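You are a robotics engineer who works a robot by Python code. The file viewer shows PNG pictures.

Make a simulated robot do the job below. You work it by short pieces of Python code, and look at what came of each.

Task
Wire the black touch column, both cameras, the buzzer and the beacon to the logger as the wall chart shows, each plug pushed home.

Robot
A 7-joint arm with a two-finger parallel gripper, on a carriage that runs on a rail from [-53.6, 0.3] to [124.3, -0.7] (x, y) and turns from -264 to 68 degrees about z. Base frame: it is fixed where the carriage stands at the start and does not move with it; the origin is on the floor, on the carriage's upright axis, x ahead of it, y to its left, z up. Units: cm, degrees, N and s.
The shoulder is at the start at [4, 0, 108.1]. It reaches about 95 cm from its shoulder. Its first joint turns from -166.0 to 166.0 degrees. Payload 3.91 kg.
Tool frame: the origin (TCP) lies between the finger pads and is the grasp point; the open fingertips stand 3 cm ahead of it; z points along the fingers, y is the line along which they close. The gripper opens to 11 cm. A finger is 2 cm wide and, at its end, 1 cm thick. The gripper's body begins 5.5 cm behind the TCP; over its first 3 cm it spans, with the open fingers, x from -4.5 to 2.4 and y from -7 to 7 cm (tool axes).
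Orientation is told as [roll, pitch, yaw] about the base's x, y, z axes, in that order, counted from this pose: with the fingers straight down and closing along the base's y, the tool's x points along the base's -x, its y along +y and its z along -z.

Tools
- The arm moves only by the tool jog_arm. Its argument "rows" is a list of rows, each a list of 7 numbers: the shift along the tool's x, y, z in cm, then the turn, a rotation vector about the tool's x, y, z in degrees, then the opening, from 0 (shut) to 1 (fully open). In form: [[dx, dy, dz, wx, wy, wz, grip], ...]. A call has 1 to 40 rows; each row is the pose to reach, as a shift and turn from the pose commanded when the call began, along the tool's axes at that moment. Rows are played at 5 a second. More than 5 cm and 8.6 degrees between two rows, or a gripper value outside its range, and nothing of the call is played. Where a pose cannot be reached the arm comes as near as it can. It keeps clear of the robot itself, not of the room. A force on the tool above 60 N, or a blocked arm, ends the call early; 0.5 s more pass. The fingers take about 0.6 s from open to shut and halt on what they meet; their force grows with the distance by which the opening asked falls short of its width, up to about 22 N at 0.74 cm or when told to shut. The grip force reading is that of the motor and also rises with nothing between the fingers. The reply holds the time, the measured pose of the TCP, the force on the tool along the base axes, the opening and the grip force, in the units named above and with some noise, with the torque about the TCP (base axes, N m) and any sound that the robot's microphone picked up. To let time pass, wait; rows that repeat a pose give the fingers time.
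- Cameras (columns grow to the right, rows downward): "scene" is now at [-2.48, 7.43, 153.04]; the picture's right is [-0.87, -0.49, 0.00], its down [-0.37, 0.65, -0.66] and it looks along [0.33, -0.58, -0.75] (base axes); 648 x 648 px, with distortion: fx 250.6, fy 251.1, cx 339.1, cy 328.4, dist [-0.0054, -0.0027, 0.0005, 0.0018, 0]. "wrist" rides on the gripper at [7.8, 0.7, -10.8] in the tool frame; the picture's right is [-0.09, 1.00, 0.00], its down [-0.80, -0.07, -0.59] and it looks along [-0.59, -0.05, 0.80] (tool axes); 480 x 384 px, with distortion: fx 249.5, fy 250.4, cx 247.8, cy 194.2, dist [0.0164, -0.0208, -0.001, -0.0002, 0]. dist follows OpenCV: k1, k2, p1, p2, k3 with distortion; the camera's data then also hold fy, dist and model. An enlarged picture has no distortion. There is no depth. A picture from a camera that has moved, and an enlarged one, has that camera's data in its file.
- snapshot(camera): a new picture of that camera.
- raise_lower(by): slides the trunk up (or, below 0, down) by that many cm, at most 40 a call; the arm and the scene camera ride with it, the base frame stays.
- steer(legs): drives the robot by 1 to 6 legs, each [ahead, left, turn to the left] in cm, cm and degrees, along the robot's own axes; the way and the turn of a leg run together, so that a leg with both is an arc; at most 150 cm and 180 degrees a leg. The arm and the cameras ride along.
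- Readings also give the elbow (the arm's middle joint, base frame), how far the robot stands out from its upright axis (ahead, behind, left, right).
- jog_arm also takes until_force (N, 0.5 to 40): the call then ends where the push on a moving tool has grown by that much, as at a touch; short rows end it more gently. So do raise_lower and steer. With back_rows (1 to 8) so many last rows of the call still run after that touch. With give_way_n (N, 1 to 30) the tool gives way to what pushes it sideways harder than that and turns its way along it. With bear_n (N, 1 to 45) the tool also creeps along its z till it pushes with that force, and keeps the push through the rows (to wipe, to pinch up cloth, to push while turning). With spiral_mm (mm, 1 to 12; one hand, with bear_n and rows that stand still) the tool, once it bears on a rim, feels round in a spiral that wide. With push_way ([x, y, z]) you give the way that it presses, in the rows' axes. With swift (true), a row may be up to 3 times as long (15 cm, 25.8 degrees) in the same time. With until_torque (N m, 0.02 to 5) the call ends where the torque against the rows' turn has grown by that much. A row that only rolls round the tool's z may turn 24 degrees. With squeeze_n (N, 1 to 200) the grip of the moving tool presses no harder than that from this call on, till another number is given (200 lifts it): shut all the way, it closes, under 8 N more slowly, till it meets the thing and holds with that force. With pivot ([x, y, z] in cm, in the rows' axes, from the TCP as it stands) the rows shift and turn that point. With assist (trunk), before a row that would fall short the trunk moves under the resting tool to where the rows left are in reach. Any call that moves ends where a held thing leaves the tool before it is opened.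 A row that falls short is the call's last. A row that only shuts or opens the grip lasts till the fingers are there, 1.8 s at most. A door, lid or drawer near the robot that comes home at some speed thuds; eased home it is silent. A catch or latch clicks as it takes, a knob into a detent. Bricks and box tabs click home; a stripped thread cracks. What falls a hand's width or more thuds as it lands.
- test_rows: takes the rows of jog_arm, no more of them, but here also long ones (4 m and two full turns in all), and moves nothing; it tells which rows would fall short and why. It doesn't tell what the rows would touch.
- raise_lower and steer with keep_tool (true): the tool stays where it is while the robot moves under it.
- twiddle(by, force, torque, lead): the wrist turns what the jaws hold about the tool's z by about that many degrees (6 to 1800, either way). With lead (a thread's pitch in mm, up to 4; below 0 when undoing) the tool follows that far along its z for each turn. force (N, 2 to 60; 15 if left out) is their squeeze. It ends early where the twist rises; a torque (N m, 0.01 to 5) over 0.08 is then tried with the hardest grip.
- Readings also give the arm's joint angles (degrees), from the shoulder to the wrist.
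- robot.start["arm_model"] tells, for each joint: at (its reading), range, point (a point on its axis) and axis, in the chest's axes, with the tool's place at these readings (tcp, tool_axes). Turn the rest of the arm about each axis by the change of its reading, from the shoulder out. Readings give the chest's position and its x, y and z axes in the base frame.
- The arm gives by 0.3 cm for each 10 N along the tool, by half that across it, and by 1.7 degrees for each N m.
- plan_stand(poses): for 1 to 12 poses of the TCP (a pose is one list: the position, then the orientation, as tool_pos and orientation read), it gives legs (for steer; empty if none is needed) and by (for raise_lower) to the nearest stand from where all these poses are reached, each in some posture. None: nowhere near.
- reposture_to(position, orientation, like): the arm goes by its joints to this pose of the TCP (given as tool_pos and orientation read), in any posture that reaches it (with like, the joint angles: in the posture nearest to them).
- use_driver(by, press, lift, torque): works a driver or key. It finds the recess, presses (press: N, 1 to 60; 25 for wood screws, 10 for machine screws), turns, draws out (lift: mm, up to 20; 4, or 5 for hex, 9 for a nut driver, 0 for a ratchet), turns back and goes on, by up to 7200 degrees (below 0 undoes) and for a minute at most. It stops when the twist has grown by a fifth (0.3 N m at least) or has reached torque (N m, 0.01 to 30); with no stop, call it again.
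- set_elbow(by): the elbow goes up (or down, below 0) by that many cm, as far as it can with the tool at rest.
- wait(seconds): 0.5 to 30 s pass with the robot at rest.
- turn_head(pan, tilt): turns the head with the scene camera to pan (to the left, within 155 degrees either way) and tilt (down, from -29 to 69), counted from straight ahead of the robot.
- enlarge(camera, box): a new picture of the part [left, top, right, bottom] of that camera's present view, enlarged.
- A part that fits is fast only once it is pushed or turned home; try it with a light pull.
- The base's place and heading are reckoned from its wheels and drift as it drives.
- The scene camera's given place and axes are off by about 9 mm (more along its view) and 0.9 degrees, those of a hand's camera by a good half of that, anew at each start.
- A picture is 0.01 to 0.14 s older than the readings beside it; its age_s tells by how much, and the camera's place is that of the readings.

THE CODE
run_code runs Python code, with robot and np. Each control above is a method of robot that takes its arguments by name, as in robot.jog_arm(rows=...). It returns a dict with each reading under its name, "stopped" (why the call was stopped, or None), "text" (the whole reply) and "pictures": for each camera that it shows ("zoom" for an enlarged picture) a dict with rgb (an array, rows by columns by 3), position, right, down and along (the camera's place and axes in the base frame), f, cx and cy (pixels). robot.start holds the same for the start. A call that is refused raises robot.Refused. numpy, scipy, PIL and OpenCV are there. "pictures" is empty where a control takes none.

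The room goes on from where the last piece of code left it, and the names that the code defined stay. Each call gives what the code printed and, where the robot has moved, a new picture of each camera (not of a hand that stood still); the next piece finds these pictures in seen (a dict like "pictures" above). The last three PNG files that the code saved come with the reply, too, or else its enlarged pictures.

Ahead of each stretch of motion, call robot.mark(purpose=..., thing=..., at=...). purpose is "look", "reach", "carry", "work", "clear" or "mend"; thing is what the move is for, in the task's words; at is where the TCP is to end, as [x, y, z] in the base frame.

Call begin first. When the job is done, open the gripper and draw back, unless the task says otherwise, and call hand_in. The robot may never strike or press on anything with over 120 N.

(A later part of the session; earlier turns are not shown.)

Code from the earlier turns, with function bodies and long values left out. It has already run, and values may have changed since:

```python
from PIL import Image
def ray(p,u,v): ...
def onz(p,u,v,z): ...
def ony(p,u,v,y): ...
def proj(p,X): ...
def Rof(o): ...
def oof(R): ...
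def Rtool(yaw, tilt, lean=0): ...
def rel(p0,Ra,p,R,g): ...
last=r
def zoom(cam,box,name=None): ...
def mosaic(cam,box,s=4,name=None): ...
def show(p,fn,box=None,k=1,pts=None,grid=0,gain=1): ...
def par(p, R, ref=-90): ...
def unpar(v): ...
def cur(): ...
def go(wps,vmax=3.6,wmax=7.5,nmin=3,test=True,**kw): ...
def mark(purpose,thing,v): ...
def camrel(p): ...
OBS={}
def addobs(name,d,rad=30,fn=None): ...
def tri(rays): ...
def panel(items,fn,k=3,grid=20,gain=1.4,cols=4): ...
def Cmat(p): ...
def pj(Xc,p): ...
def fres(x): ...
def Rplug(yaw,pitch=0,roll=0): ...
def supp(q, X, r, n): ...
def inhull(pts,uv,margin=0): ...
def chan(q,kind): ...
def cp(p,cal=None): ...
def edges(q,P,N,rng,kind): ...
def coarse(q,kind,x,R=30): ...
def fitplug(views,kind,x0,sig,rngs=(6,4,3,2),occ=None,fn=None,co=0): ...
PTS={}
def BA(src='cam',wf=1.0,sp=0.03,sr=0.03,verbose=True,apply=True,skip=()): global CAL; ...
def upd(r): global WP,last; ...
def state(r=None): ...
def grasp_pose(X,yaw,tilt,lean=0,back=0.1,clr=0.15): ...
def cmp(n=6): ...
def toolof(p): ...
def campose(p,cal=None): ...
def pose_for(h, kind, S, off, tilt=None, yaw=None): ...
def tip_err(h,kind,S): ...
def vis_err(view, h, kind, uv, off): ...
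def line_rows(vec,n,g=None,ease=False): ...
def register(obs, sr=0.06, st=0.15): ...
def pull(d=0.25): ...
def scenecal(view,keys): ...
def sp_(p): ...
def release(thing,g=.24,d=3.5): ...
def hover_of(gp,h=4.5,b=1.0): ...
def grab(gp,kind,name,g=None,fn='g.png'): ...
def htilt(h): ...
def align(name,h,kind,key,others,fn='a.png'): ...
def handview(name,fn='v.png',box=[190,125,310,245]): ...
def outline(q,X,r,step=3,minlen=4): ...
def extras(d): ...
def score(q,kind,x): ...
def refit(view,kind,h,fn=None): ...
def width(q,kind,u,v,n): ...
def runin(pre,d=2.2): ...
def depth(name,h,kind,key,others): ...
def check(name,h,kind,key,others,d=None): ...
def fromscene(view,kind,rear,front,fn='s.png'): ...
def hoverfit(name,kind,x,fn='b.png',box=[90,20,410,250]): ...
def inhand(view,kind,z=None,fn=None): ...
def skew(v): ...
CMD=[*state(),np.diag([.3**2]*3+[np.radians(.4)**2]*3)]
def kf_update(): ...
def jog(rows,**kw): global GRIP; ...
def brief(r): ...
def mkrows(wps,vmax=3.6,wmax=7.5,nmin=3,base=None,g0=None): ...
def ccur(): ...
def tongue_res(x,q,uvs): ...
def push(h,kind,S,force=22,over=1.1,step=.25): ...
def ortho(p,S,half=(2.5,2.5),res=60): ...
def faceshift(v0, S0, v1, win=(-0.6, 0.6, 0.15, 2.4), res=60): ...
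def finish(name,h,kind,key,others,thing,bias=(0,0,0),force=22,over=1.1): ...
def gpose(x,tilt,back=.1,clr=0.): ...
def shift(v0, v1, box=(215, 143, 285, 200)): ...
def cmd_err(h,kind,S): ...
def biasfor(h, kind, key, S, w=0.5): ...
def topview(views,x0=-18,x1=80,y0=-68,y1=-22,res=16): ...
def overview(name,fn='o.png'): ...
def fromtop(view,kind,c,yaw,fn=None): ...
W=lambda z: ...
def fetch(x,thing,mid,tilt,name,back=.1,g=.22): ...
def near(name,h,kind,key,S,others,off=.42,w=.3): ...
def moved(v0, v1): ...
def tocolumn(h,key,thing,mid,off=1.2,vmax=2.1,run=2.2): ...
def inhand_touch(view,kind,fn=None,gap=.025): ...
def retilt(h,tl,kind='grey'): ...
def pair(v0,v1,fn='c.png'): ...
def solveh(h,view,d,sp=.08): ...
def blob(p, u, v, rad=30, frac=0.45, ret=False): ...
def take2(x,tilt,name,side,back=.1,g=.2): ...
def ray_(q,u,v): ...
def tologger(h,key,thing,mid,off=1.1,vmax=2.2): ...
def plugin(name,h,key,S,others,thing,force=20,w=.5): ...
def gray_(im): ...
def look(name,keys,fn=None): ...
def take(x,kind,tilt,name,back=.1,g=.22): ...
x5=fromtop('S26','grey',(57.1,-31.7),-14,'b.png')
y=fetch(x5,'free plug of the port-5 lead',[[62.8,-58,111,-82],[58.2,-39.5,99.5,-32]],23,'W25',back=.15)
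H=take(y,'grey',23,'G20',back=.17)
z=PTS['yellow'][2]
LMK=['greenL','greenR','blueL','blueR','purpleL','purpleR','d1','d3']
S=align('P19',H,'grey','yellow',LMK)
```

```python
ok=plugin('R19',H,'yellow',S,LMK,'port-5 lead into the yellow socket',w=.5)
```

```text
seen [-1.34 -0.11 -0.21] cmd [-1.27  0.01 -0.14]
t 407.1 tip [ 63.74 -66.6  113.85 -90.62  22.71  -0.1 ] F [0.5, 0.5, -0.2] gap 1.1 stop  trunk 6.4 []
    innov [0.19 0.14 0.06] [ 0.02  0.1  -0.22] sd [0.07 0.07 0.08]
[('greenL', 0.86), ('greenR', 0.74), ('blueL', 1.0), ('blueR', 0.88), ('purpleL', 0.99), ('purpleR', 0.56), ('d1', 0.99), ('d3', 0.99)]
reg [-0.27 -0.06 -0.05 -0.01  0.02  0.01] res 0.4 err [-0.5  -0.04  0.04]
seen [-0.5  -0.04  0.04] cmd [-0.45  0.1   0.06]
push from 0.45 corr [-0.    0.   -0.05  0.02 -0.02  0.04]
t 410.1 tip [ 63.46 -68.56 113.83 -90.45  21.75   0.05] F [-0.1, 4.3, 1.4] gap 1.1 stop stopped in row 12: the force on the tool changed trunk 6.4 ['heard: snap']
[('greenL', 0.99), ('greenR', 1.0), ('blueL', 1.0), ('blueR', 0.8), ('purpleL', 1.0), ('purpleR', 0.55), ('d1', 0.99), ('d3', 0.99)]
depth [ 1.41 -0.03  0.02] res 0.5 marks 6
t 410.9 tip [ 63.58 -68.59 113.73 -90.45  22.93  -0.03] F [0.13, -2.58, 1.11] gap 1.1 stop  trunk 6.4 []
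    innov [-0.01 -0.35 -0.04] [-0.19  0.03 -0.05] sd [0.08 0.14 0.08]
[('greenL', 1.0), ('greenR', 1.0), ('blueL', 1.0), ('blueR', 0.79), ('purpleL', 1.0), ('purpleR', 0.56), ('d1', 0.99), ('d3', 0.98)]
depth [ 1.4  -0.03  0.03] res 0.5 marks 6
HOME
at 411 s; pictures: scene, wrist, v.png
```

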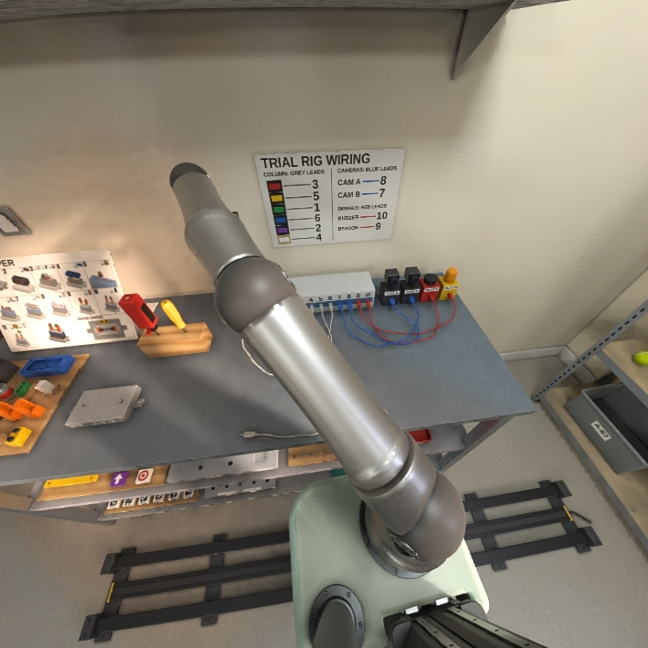

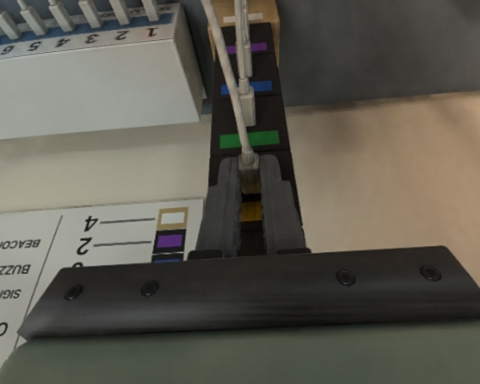

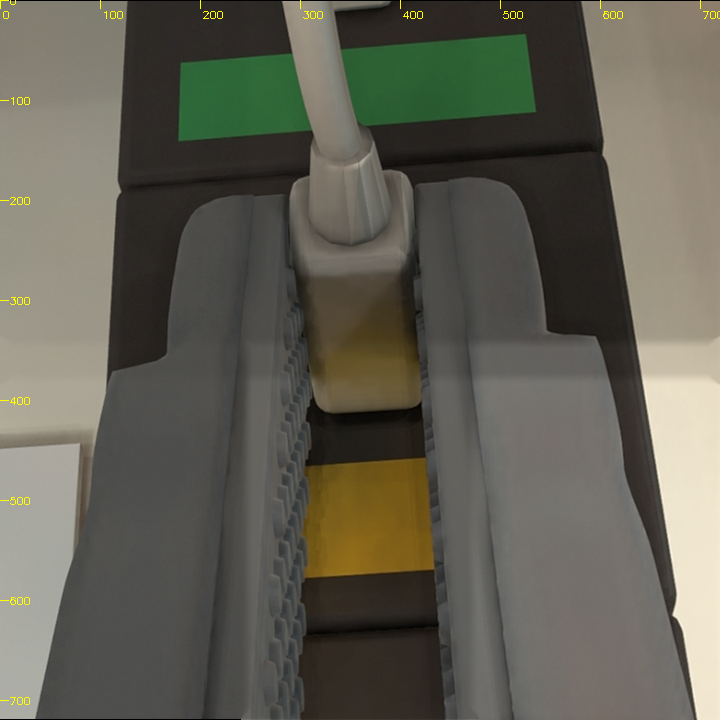

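```python
print(last['joint angles'])
release('port-5 lead at the yellow socket',g=.18)
ob=look('C16',['red']+LMK,'c.png')
x,e=register([o for o in ob if o[1]!='red']); print(x,e)
print(ony(cp('C16_red'),*OBS[('C16_red','red')],PTS['red'][1]-x[1])+x[:3],PTS['red'])
overview('S28')
x6=fromtop('S28','grey',(62,-27.1),-3,'b.png')
```

```text
[-41.9, 46.2, -31.4, 48.7, 13.0, 68.6, 24.1]
t 412.4 tip [ 63.54 -67.06 117.05 -90.45  22.39   0.11] F [-0.3, -0.6, -0.9] gap 1.99 stop  trunk 6.4 []
    innov [-0.06  0.13  0.07] [ 0.41 -0.13 -0.03] sd [0.07 0.1  0.07]
[('greenL', 0.99), ('greenR', 1.0), ('blueL', 1.0), ('blueR', 1.0), ('purpleL', 1.0), ('purpleR', 0.61), ('d1', 0.99), ('d3', 0.98)]
[-0.07  0.11  0.03  0.    0.03 -0.02] [ 0.06 -0.26  0.27 -0.28 -0.1   0.17  0.16  0.21  0.05  0.32 -0.28 -0.04 -0.45 -0.07]
[ 63.44 -70.14 119.97] [ 63.45 -70.14 119.93]
scene [ 62.05 -27.04  86.58  -7.43]
at 412 s; pictures: scene, wrist, c.png, o.png, b.png
```

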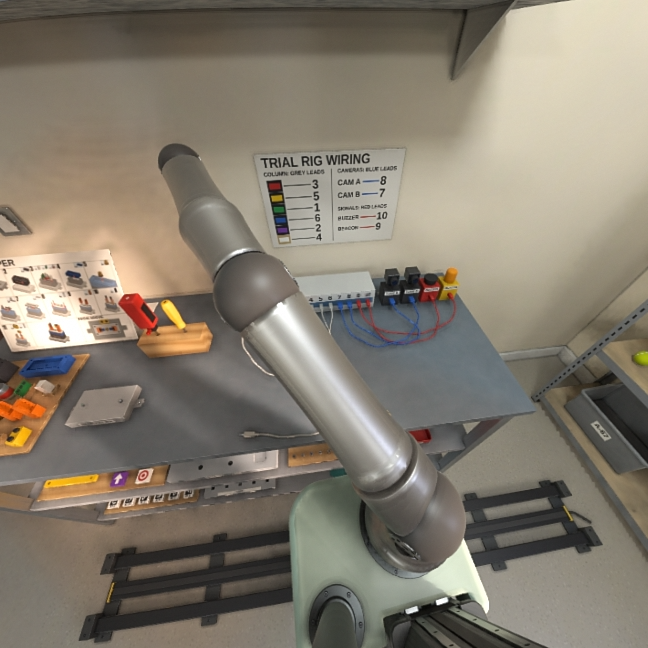

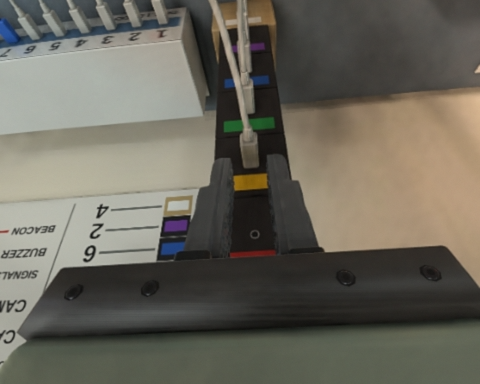

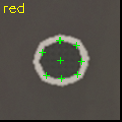

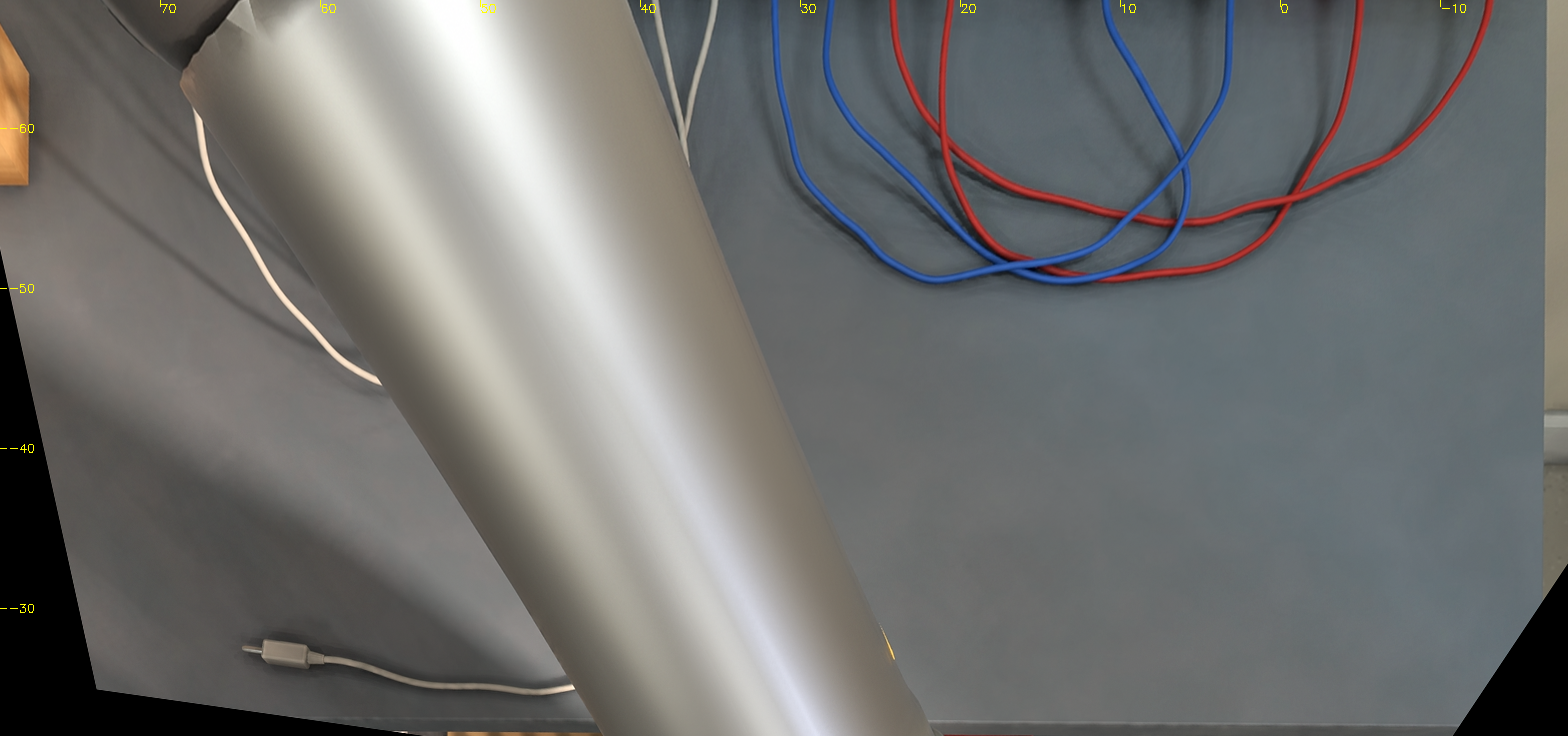

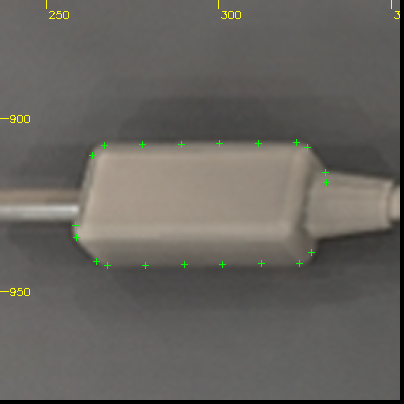

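```python
y=fetch(x6,'free plug of the port-3 lead',[[63.3,-57,117,-82],[62.3,-36.5,102,-28]],23,'W26',back=.15)
overview('S29')
```

```text
t 416.5 tip [ 61.2  -26.89  89.74  -7.61  23.08   0.13] F [1.0, 0.4, 0.4] gap 2.4 stop  trunk 6.4 []
    innov [-0.01  0.04 -0.09] [ 0.11 -0.1  -0.18] sd [0.08 0.09 0.08]
hover [ 61.9  -26.85  86.6   -7.84  -0.12  -0.02   2.71   1.18   1.17]
at 416 s; pictures: scene, wrist, a.png, b.png, o.png
```

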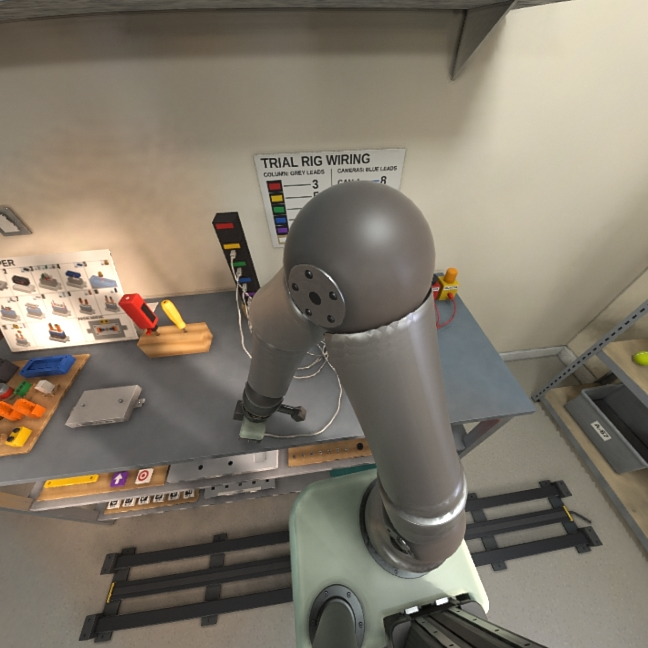

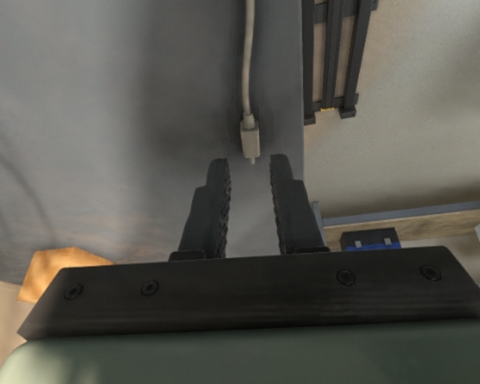

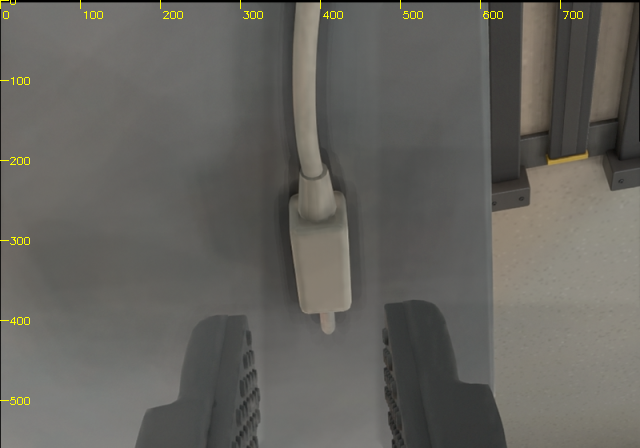

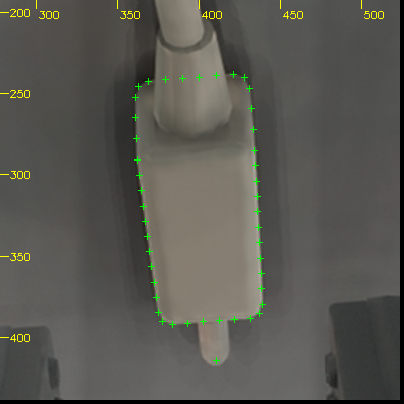

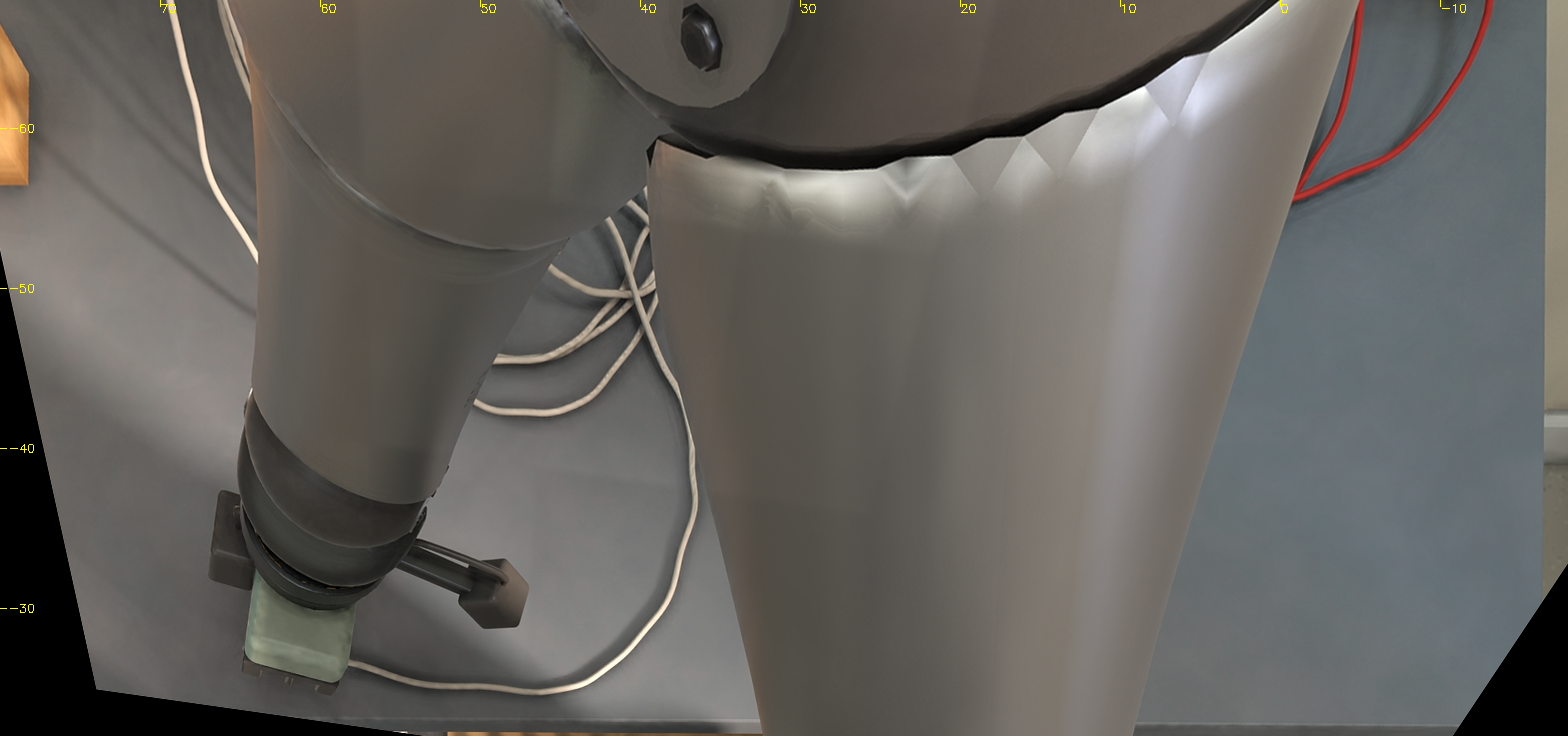

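```python
H=take(y,'grey',23,'G21',back=.17); print(H)
```

```text
t 419.0 tip [ 61.94 -26.62  86.39  -7.68  23.14   0.15] F [-0.3, 0.1, 0.2] gap 2.42 stop stopped in row 9: the force on the tool changed  trunk 6.4 []
    innov [0.2  0.19 0.  ] [ 0.13 -0.16  0.17] sd [0.08 0.08 0.14]
height over touch -0.03
t 419.6 tip [ 61.95 -26.62  86.41  -7.67  23.2    0.14] F [0.31, -0.27, 1.03] gap 1.11 stop  trunk 6.4 []
scores [19.3, 30.8, 30.7, 30.7, 30.5] plug [ 62.28 -26.67  86.58  -8.     0.3    0.17   2.74   1.16   1.2 ] in hand [-0.37 -0.01  2.97] axis [-0.92 -0.01  0.39] tilt 22.9
(array([-0.37, -0.01,  2.97]), array([[-0.92, -0.01, -0.39],
       [-0.01,  1.  , -0.  ],
       [ 0.39,  0.  , -0.92]]))
at 420 s; pictures: scene, wrist, gv.png, g.png
```

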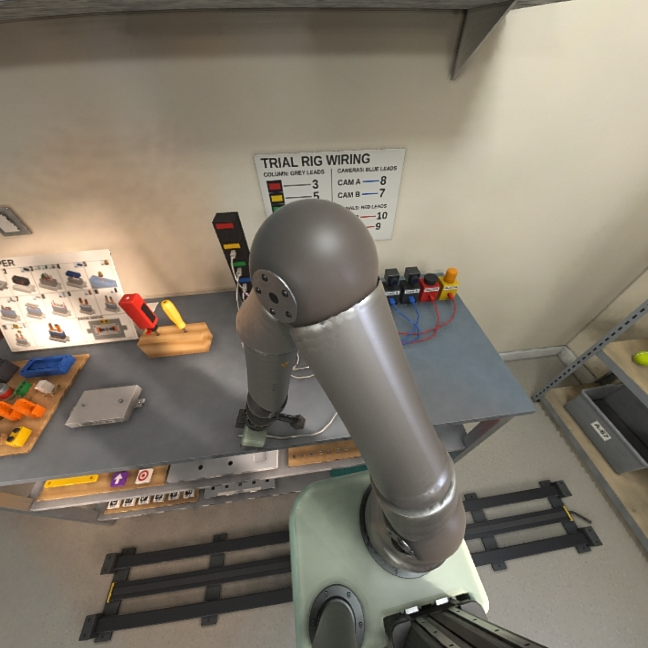

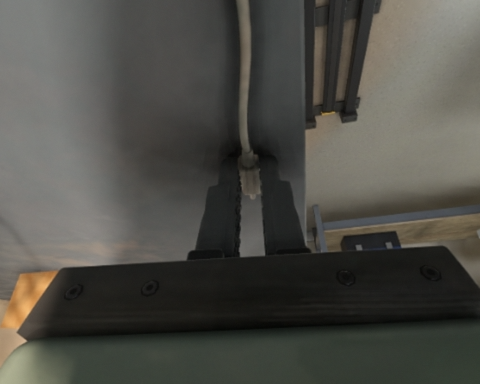

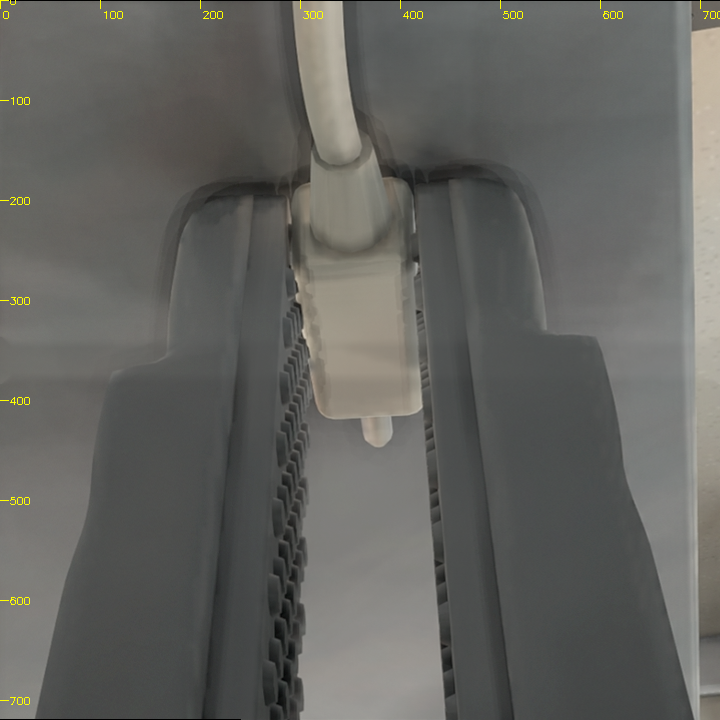

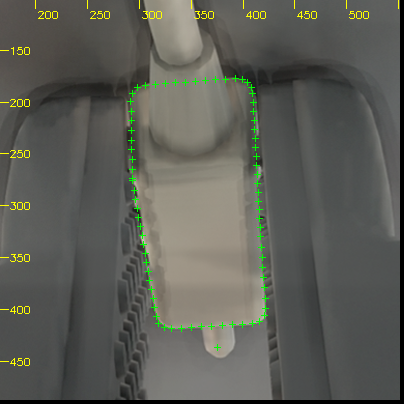

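```python
z=PTS['red'][2]; mid=[[62.3,-33.5,93,-25],[62.8,-43,106,-52],[63.3,-53.5,117.5,-78],[63.5,-61,z-.2,-89]]
vin=pose_for(H,'grey',PTS['red'],-2.5); vh=pose_for(H,'grey',PTS['red'],-1.4); vr=vh.copy(); vr[:3]-=3.5*unpar(vh)[1][:,2]
txt=robot.test_rows(rows=[rel(CMD[0],CMD[1],*unpar(np.array(w,float)),0.) for w in [m_+[22.9,0] for m_ in mid]+[vin,vh,vr]])['text']; print(txt)
if 'every row' in txt:
    tocolumn(H,'red','port-3 lead to the red socket',mid,off=1.3,vmax=2.0)
    handview('P20'); pair('G21','P20')
    LMK=['yellowL','yellowR','greenL','greenR','blueL','blueR','purpleL','purpleR','d1','d3']
    S=align('P20',H,'grey','red',LMK); print(last['joint angles'])
```

```text
every row is in reach
t 426.0 tip [ 63.39 -65.88 119.72 -90.58  22.93  -0.17] F [0.8, -0.5, -0.6] gap 1.12 stop  trunk 6.4 []
    innov [-0.1  -0.12 -0.04] [-0.04  0.17 -0.18] sd [0.09 0.08 0.1 ]
[('yellowL', 0.67), ('yellowR', 0.32), ('greenL', 0.99), ('greenR', 1.0), ('blueL', 0.99), ('blueR', 0.89), ('purpleL', 0.99), ('purpleR', 0.62), ('d1', 0.98), ('d3', 0.99)]
reg [-0.03  0.09 -0.04  0.03 -0.   -0.03] res [-0.29 -0.37 -0.46  0.29 -0.32  0.32 -0.38  0.24  2.72  0.01 -0.2   0.03 -0.57 -0.52 -0.54 -0.15]
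socket [ 63.49 -70.23 119.98] map [ 63.49 -70.23 119.97] err [-1.26 -0.16 -0.1 ]
[-48.8, 44.8, -47.2, 47.1, 23.6, 76.1, 20.1]
at 426 s; pictures: scene, wrist, v.png, c.png, a.png
```

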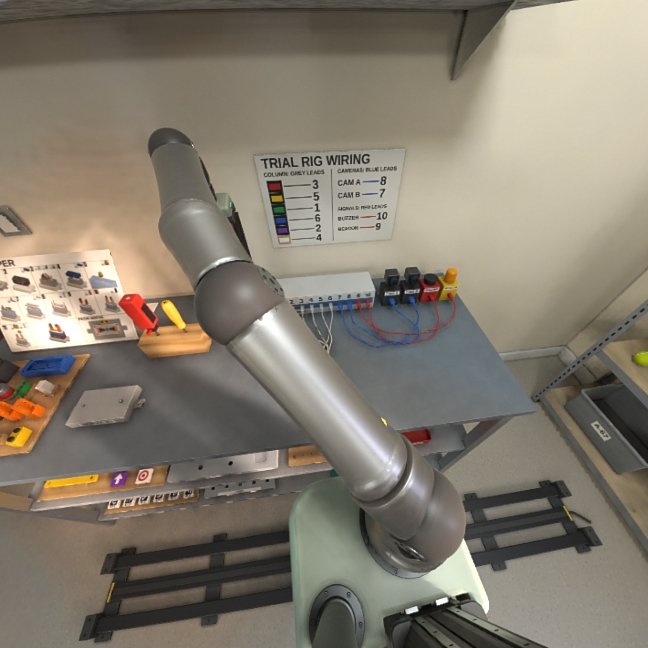

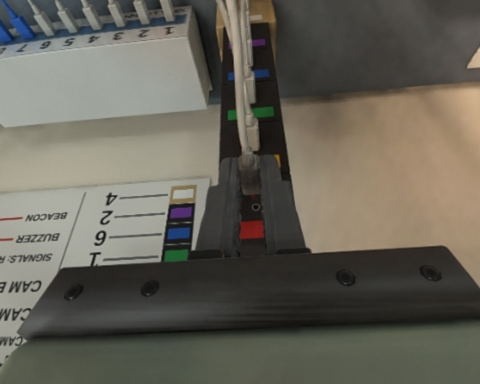

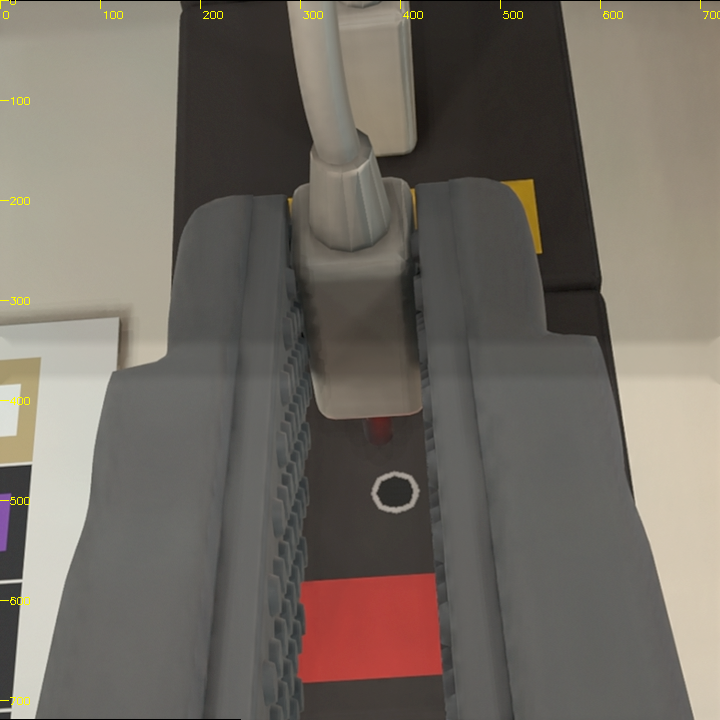

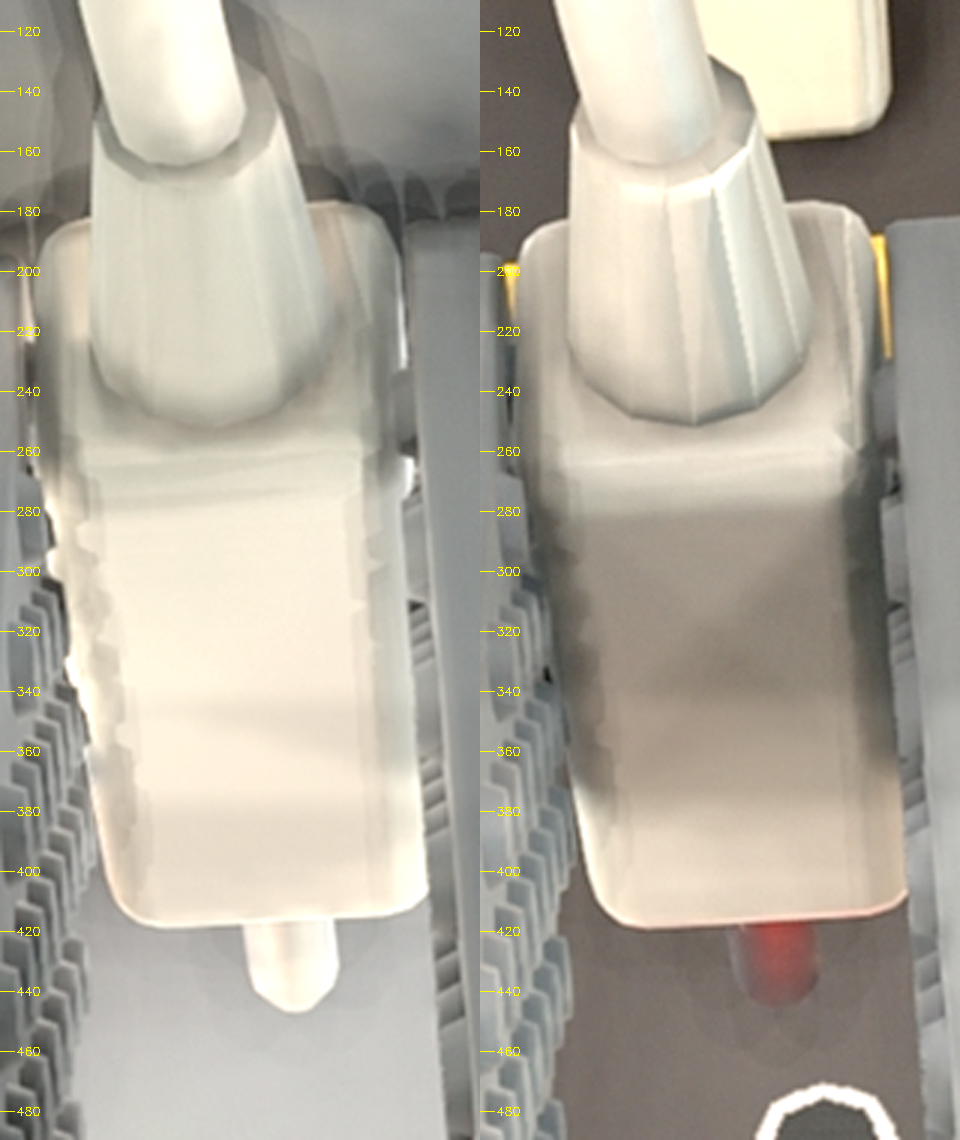

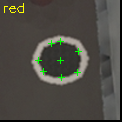

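```python
LMK=['yellowL','yellowR','greenL','greenR','blueL','purpleL','d1','d3']
ok=plugin('R20',H,'red',S,LMK,'port-3 lead into the red socket',w=.4)
```

```text
seen [-1.26 -0.16 -0.1 ] cmd [-1.26 -0.05 -0.03]
t 427.4 tip [ 63.36 -66.56 119.86 -90.57  22.94  -0.14] F [-0.2, -0.5, -0.2] gap 1.12 stop  trunk 6.4 []
    innov [-0.17  0.08  0.07] [-0.04  0.14 -0.17] sd [0.08 0.07 0.08]
[('yellowL', 0.84), ('yellowR', 0.69), ('greenL', 0.99), ('greenR', 1.0), ('blueL', 0.99), ('purpleL', 1.0), ('d1', 0.98), ('d3', 0.98)]
reg [ 0.07  0.02  0.01  0.01 -0.01 -0.01] res 0.4 err [-0.51 -0.08  0.11]
seen [-0.51 -0.08  0.11] cmd [-0.44 -0.01  0.06]
push from 0.44 corr [ 0.05 -0.   -0.09  0.06 -0.02  0.01]
t 430.5 tip [ 63.47 -68.44 119.77 -90.53  22.2   -0.03] F [-0.4, 5.5, 0.9] gap 1.11 stop stopped in row 12: the force on the tool changed trunk 6.3 ['heard: snap']
[('yellowL', 0.99), ('yellowR', 1.0), ('greenL', 0.99), ('greenR', 1.0), ('blueL', 0.99), ('purpleL', 0.99), ('d3', 0.98)]
depth [ 1.39 -0.02 -0.02] res 0.4 marks 7
t 431.3 tip [ 63.54 -68.45 119.72 -90.15  23.08   0.12] F [2.3, -3.07, 2.86] gap 1.11 stop  trunk 6.3 []
[('yellowL', 1.0), ('yellowR', 0.99), ('greenL', 0.99), ('greenR', 1.0), ('blueL', 0.99), ('purpleL', 1.0)]
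depth [ 1.42 -0.02 -0.04] res 0.4 marks 6
HOME
at 431 s; pictures: scene, wrist, v.png
```

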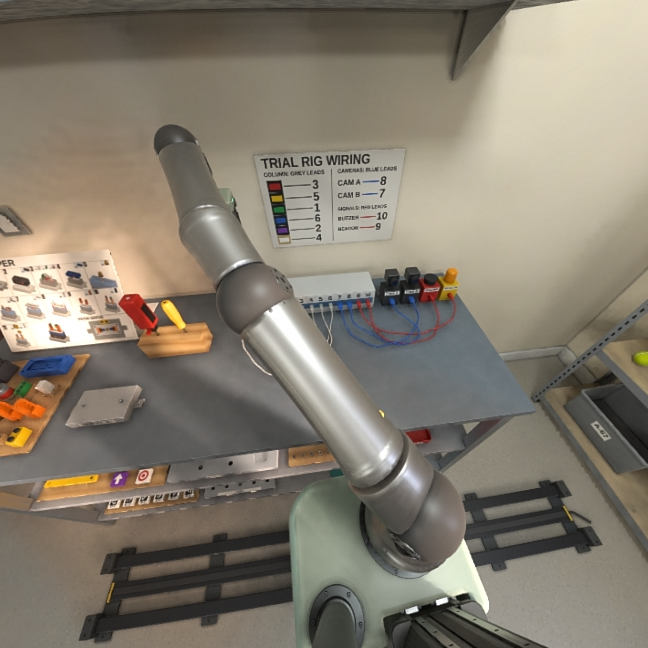

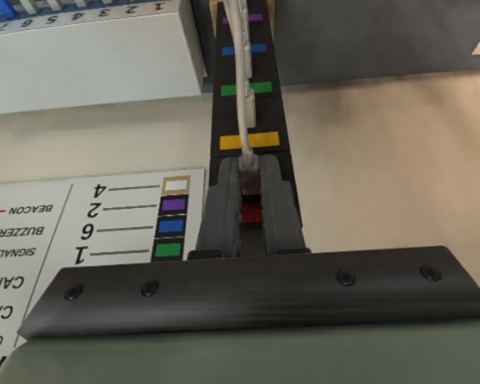

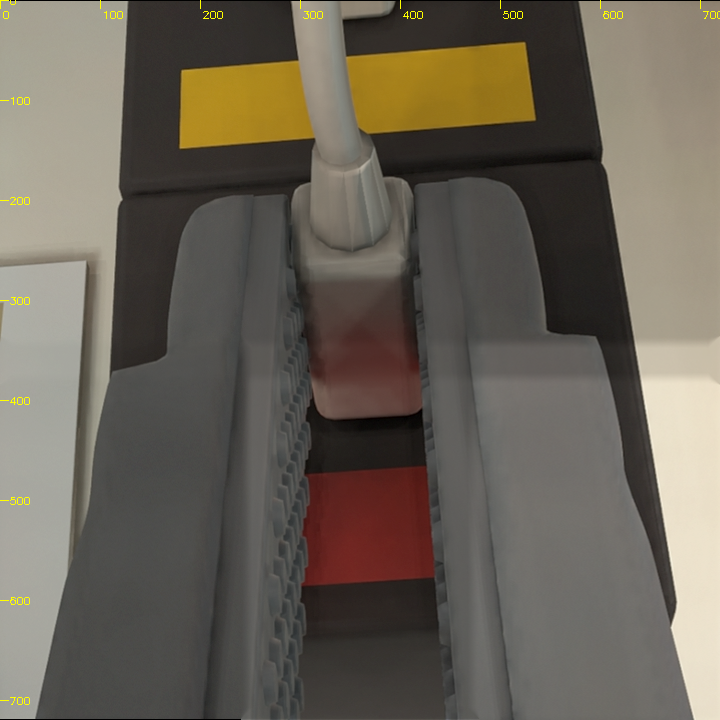

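```python
m=mosaic('scene',[325,255,475,360],6,'F1'); show(m,'a.png',grid=100)
c=ccur(); zt=unpar(c)[1][:,2]; up=c.copy(); up[:3]-=3.2*zt
end=[24,-42,110,-90.4,15,0,1.]
mark('clear','port-3 lead at the red socket',np.array(end[:6]))
rows,V=mkrows([np.r_[up,.18],[61.5,-58,123,-90.4,22,0,.35],[46,-47,119,-90.4,19,0,.8],end],g0=.18)
rows=[[0,0,0,0,0,0,.18]]+rows
txt=robot.test_rows(rows=rows)['text']; print(txt,len(rows)); print(np.round(rows[:7],2))
if 'every row' in txt: r=jog(rows)
m=mosaic('scene',[200,200,350,400],6,'F2'); show(m,'b.png',grid=100)
```

```text
every row is in reach 20
[[ 0.    0.    0.    0.    0.    0.    0.18]
 [-0.11  0.   -0.61 -0.   -0.    0.    0.18]
 [-0.23  0.   -2.77 -0.   -0.    0.    0.18]
 [ 2.39 -0.36 -4.44 -0.    0.17  0.    0.21]
 [ 5.41 -1.15 -5.83  0.    0.52  0.    0.28]
 [ 8.35 -2.32 -7.1   0.    0.97  0.    0.36]
 [10.94 -4.38 -7.86  0.    1.48  0.    0.45]]
t 436.3 tip [ 24.1  -42.29 109.85 -90.19  15.09   0.04] F [-0.5, -0.3, -0.7] gap 11.02 stop  trunk 6.3 []
    innov [ 0.09 -0.29 -0.15] [-0.09 -0.04  0.21] sd [0.09 0.14 0.1 ]
at 436 s; pictures: scene, wrist, a.png, b.png
```

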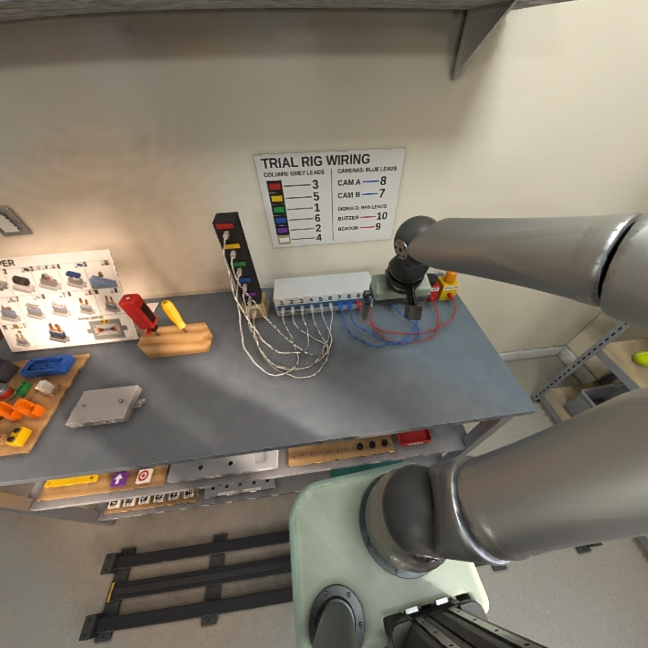

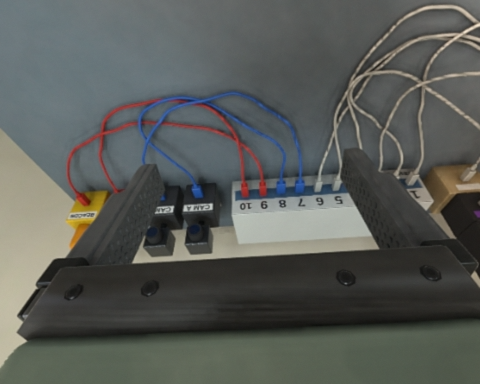

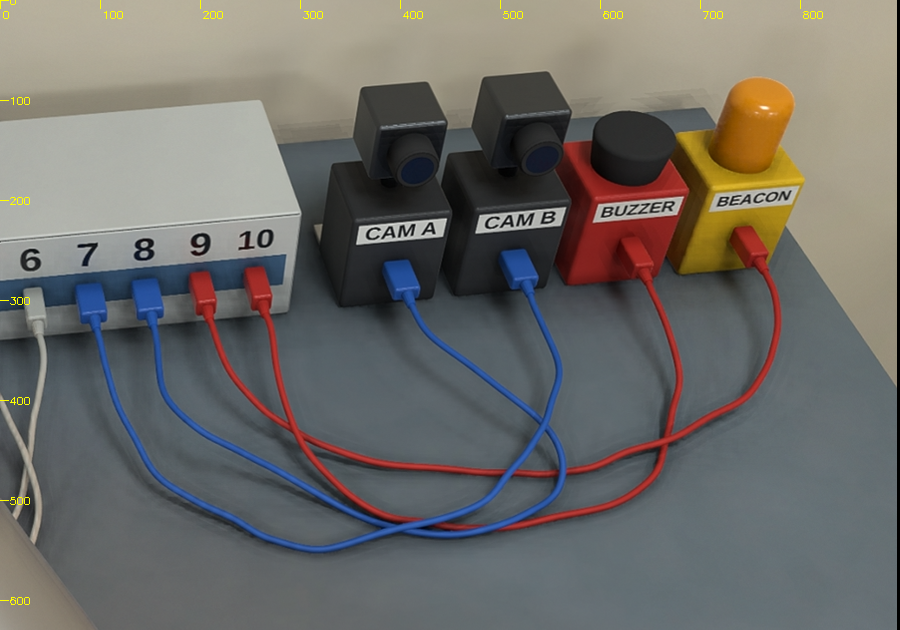

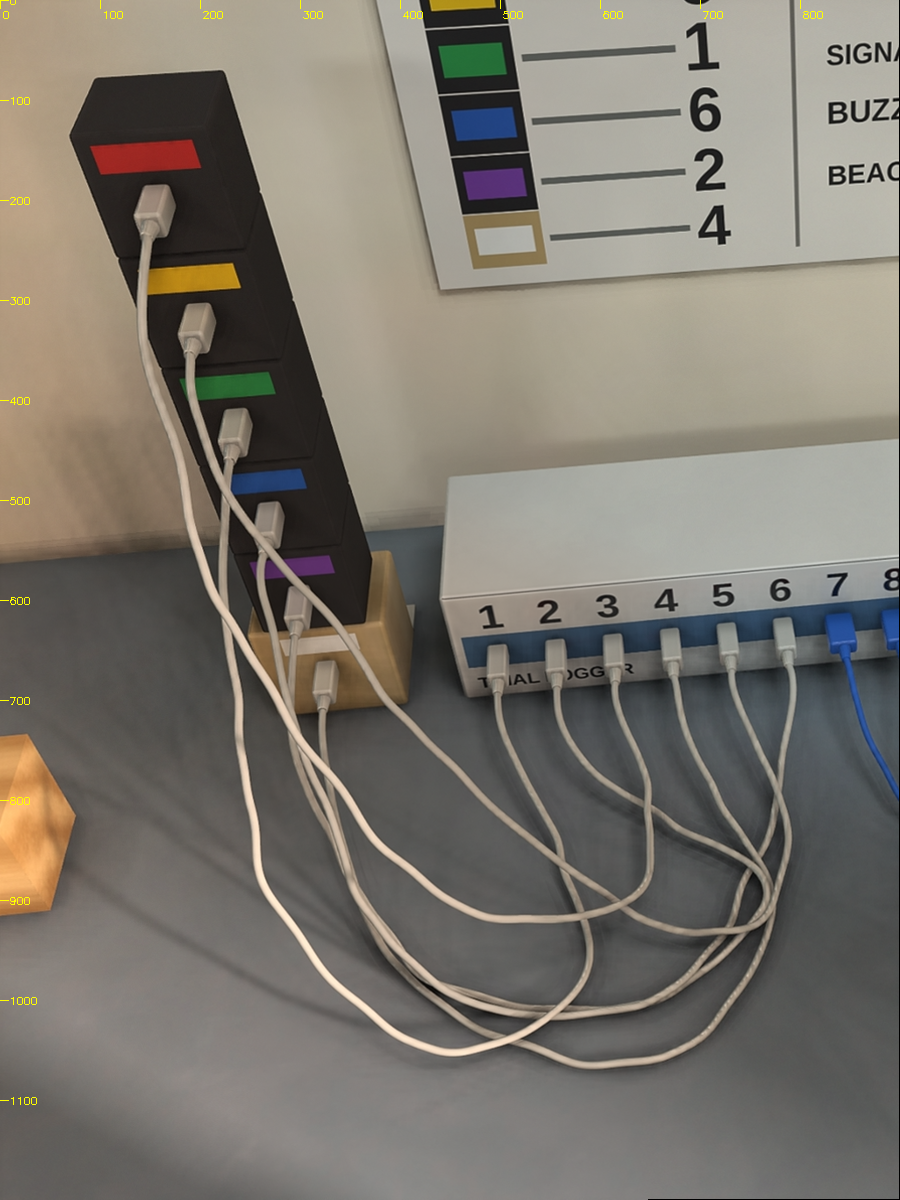

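```python
Image.fromarray(topview([sp_(v) for v in ('S12','S13','S14')],x0=20,x1=80,y0=-70,y1=-28,res=12)).save('a.png')
Image.fromarray(topview([sp_(v) for v in ('S16','S18','S20')],x0=20,x1=80,y0=-70,y1=-28,res=12)).save('b.png')
m=mosaic('scene',[235,295,340,385],6,'F3'); show(m,'c.png',grid=100,k=2)
```

```text
at 436 s; pictures: a.png, b.png, c.png
```

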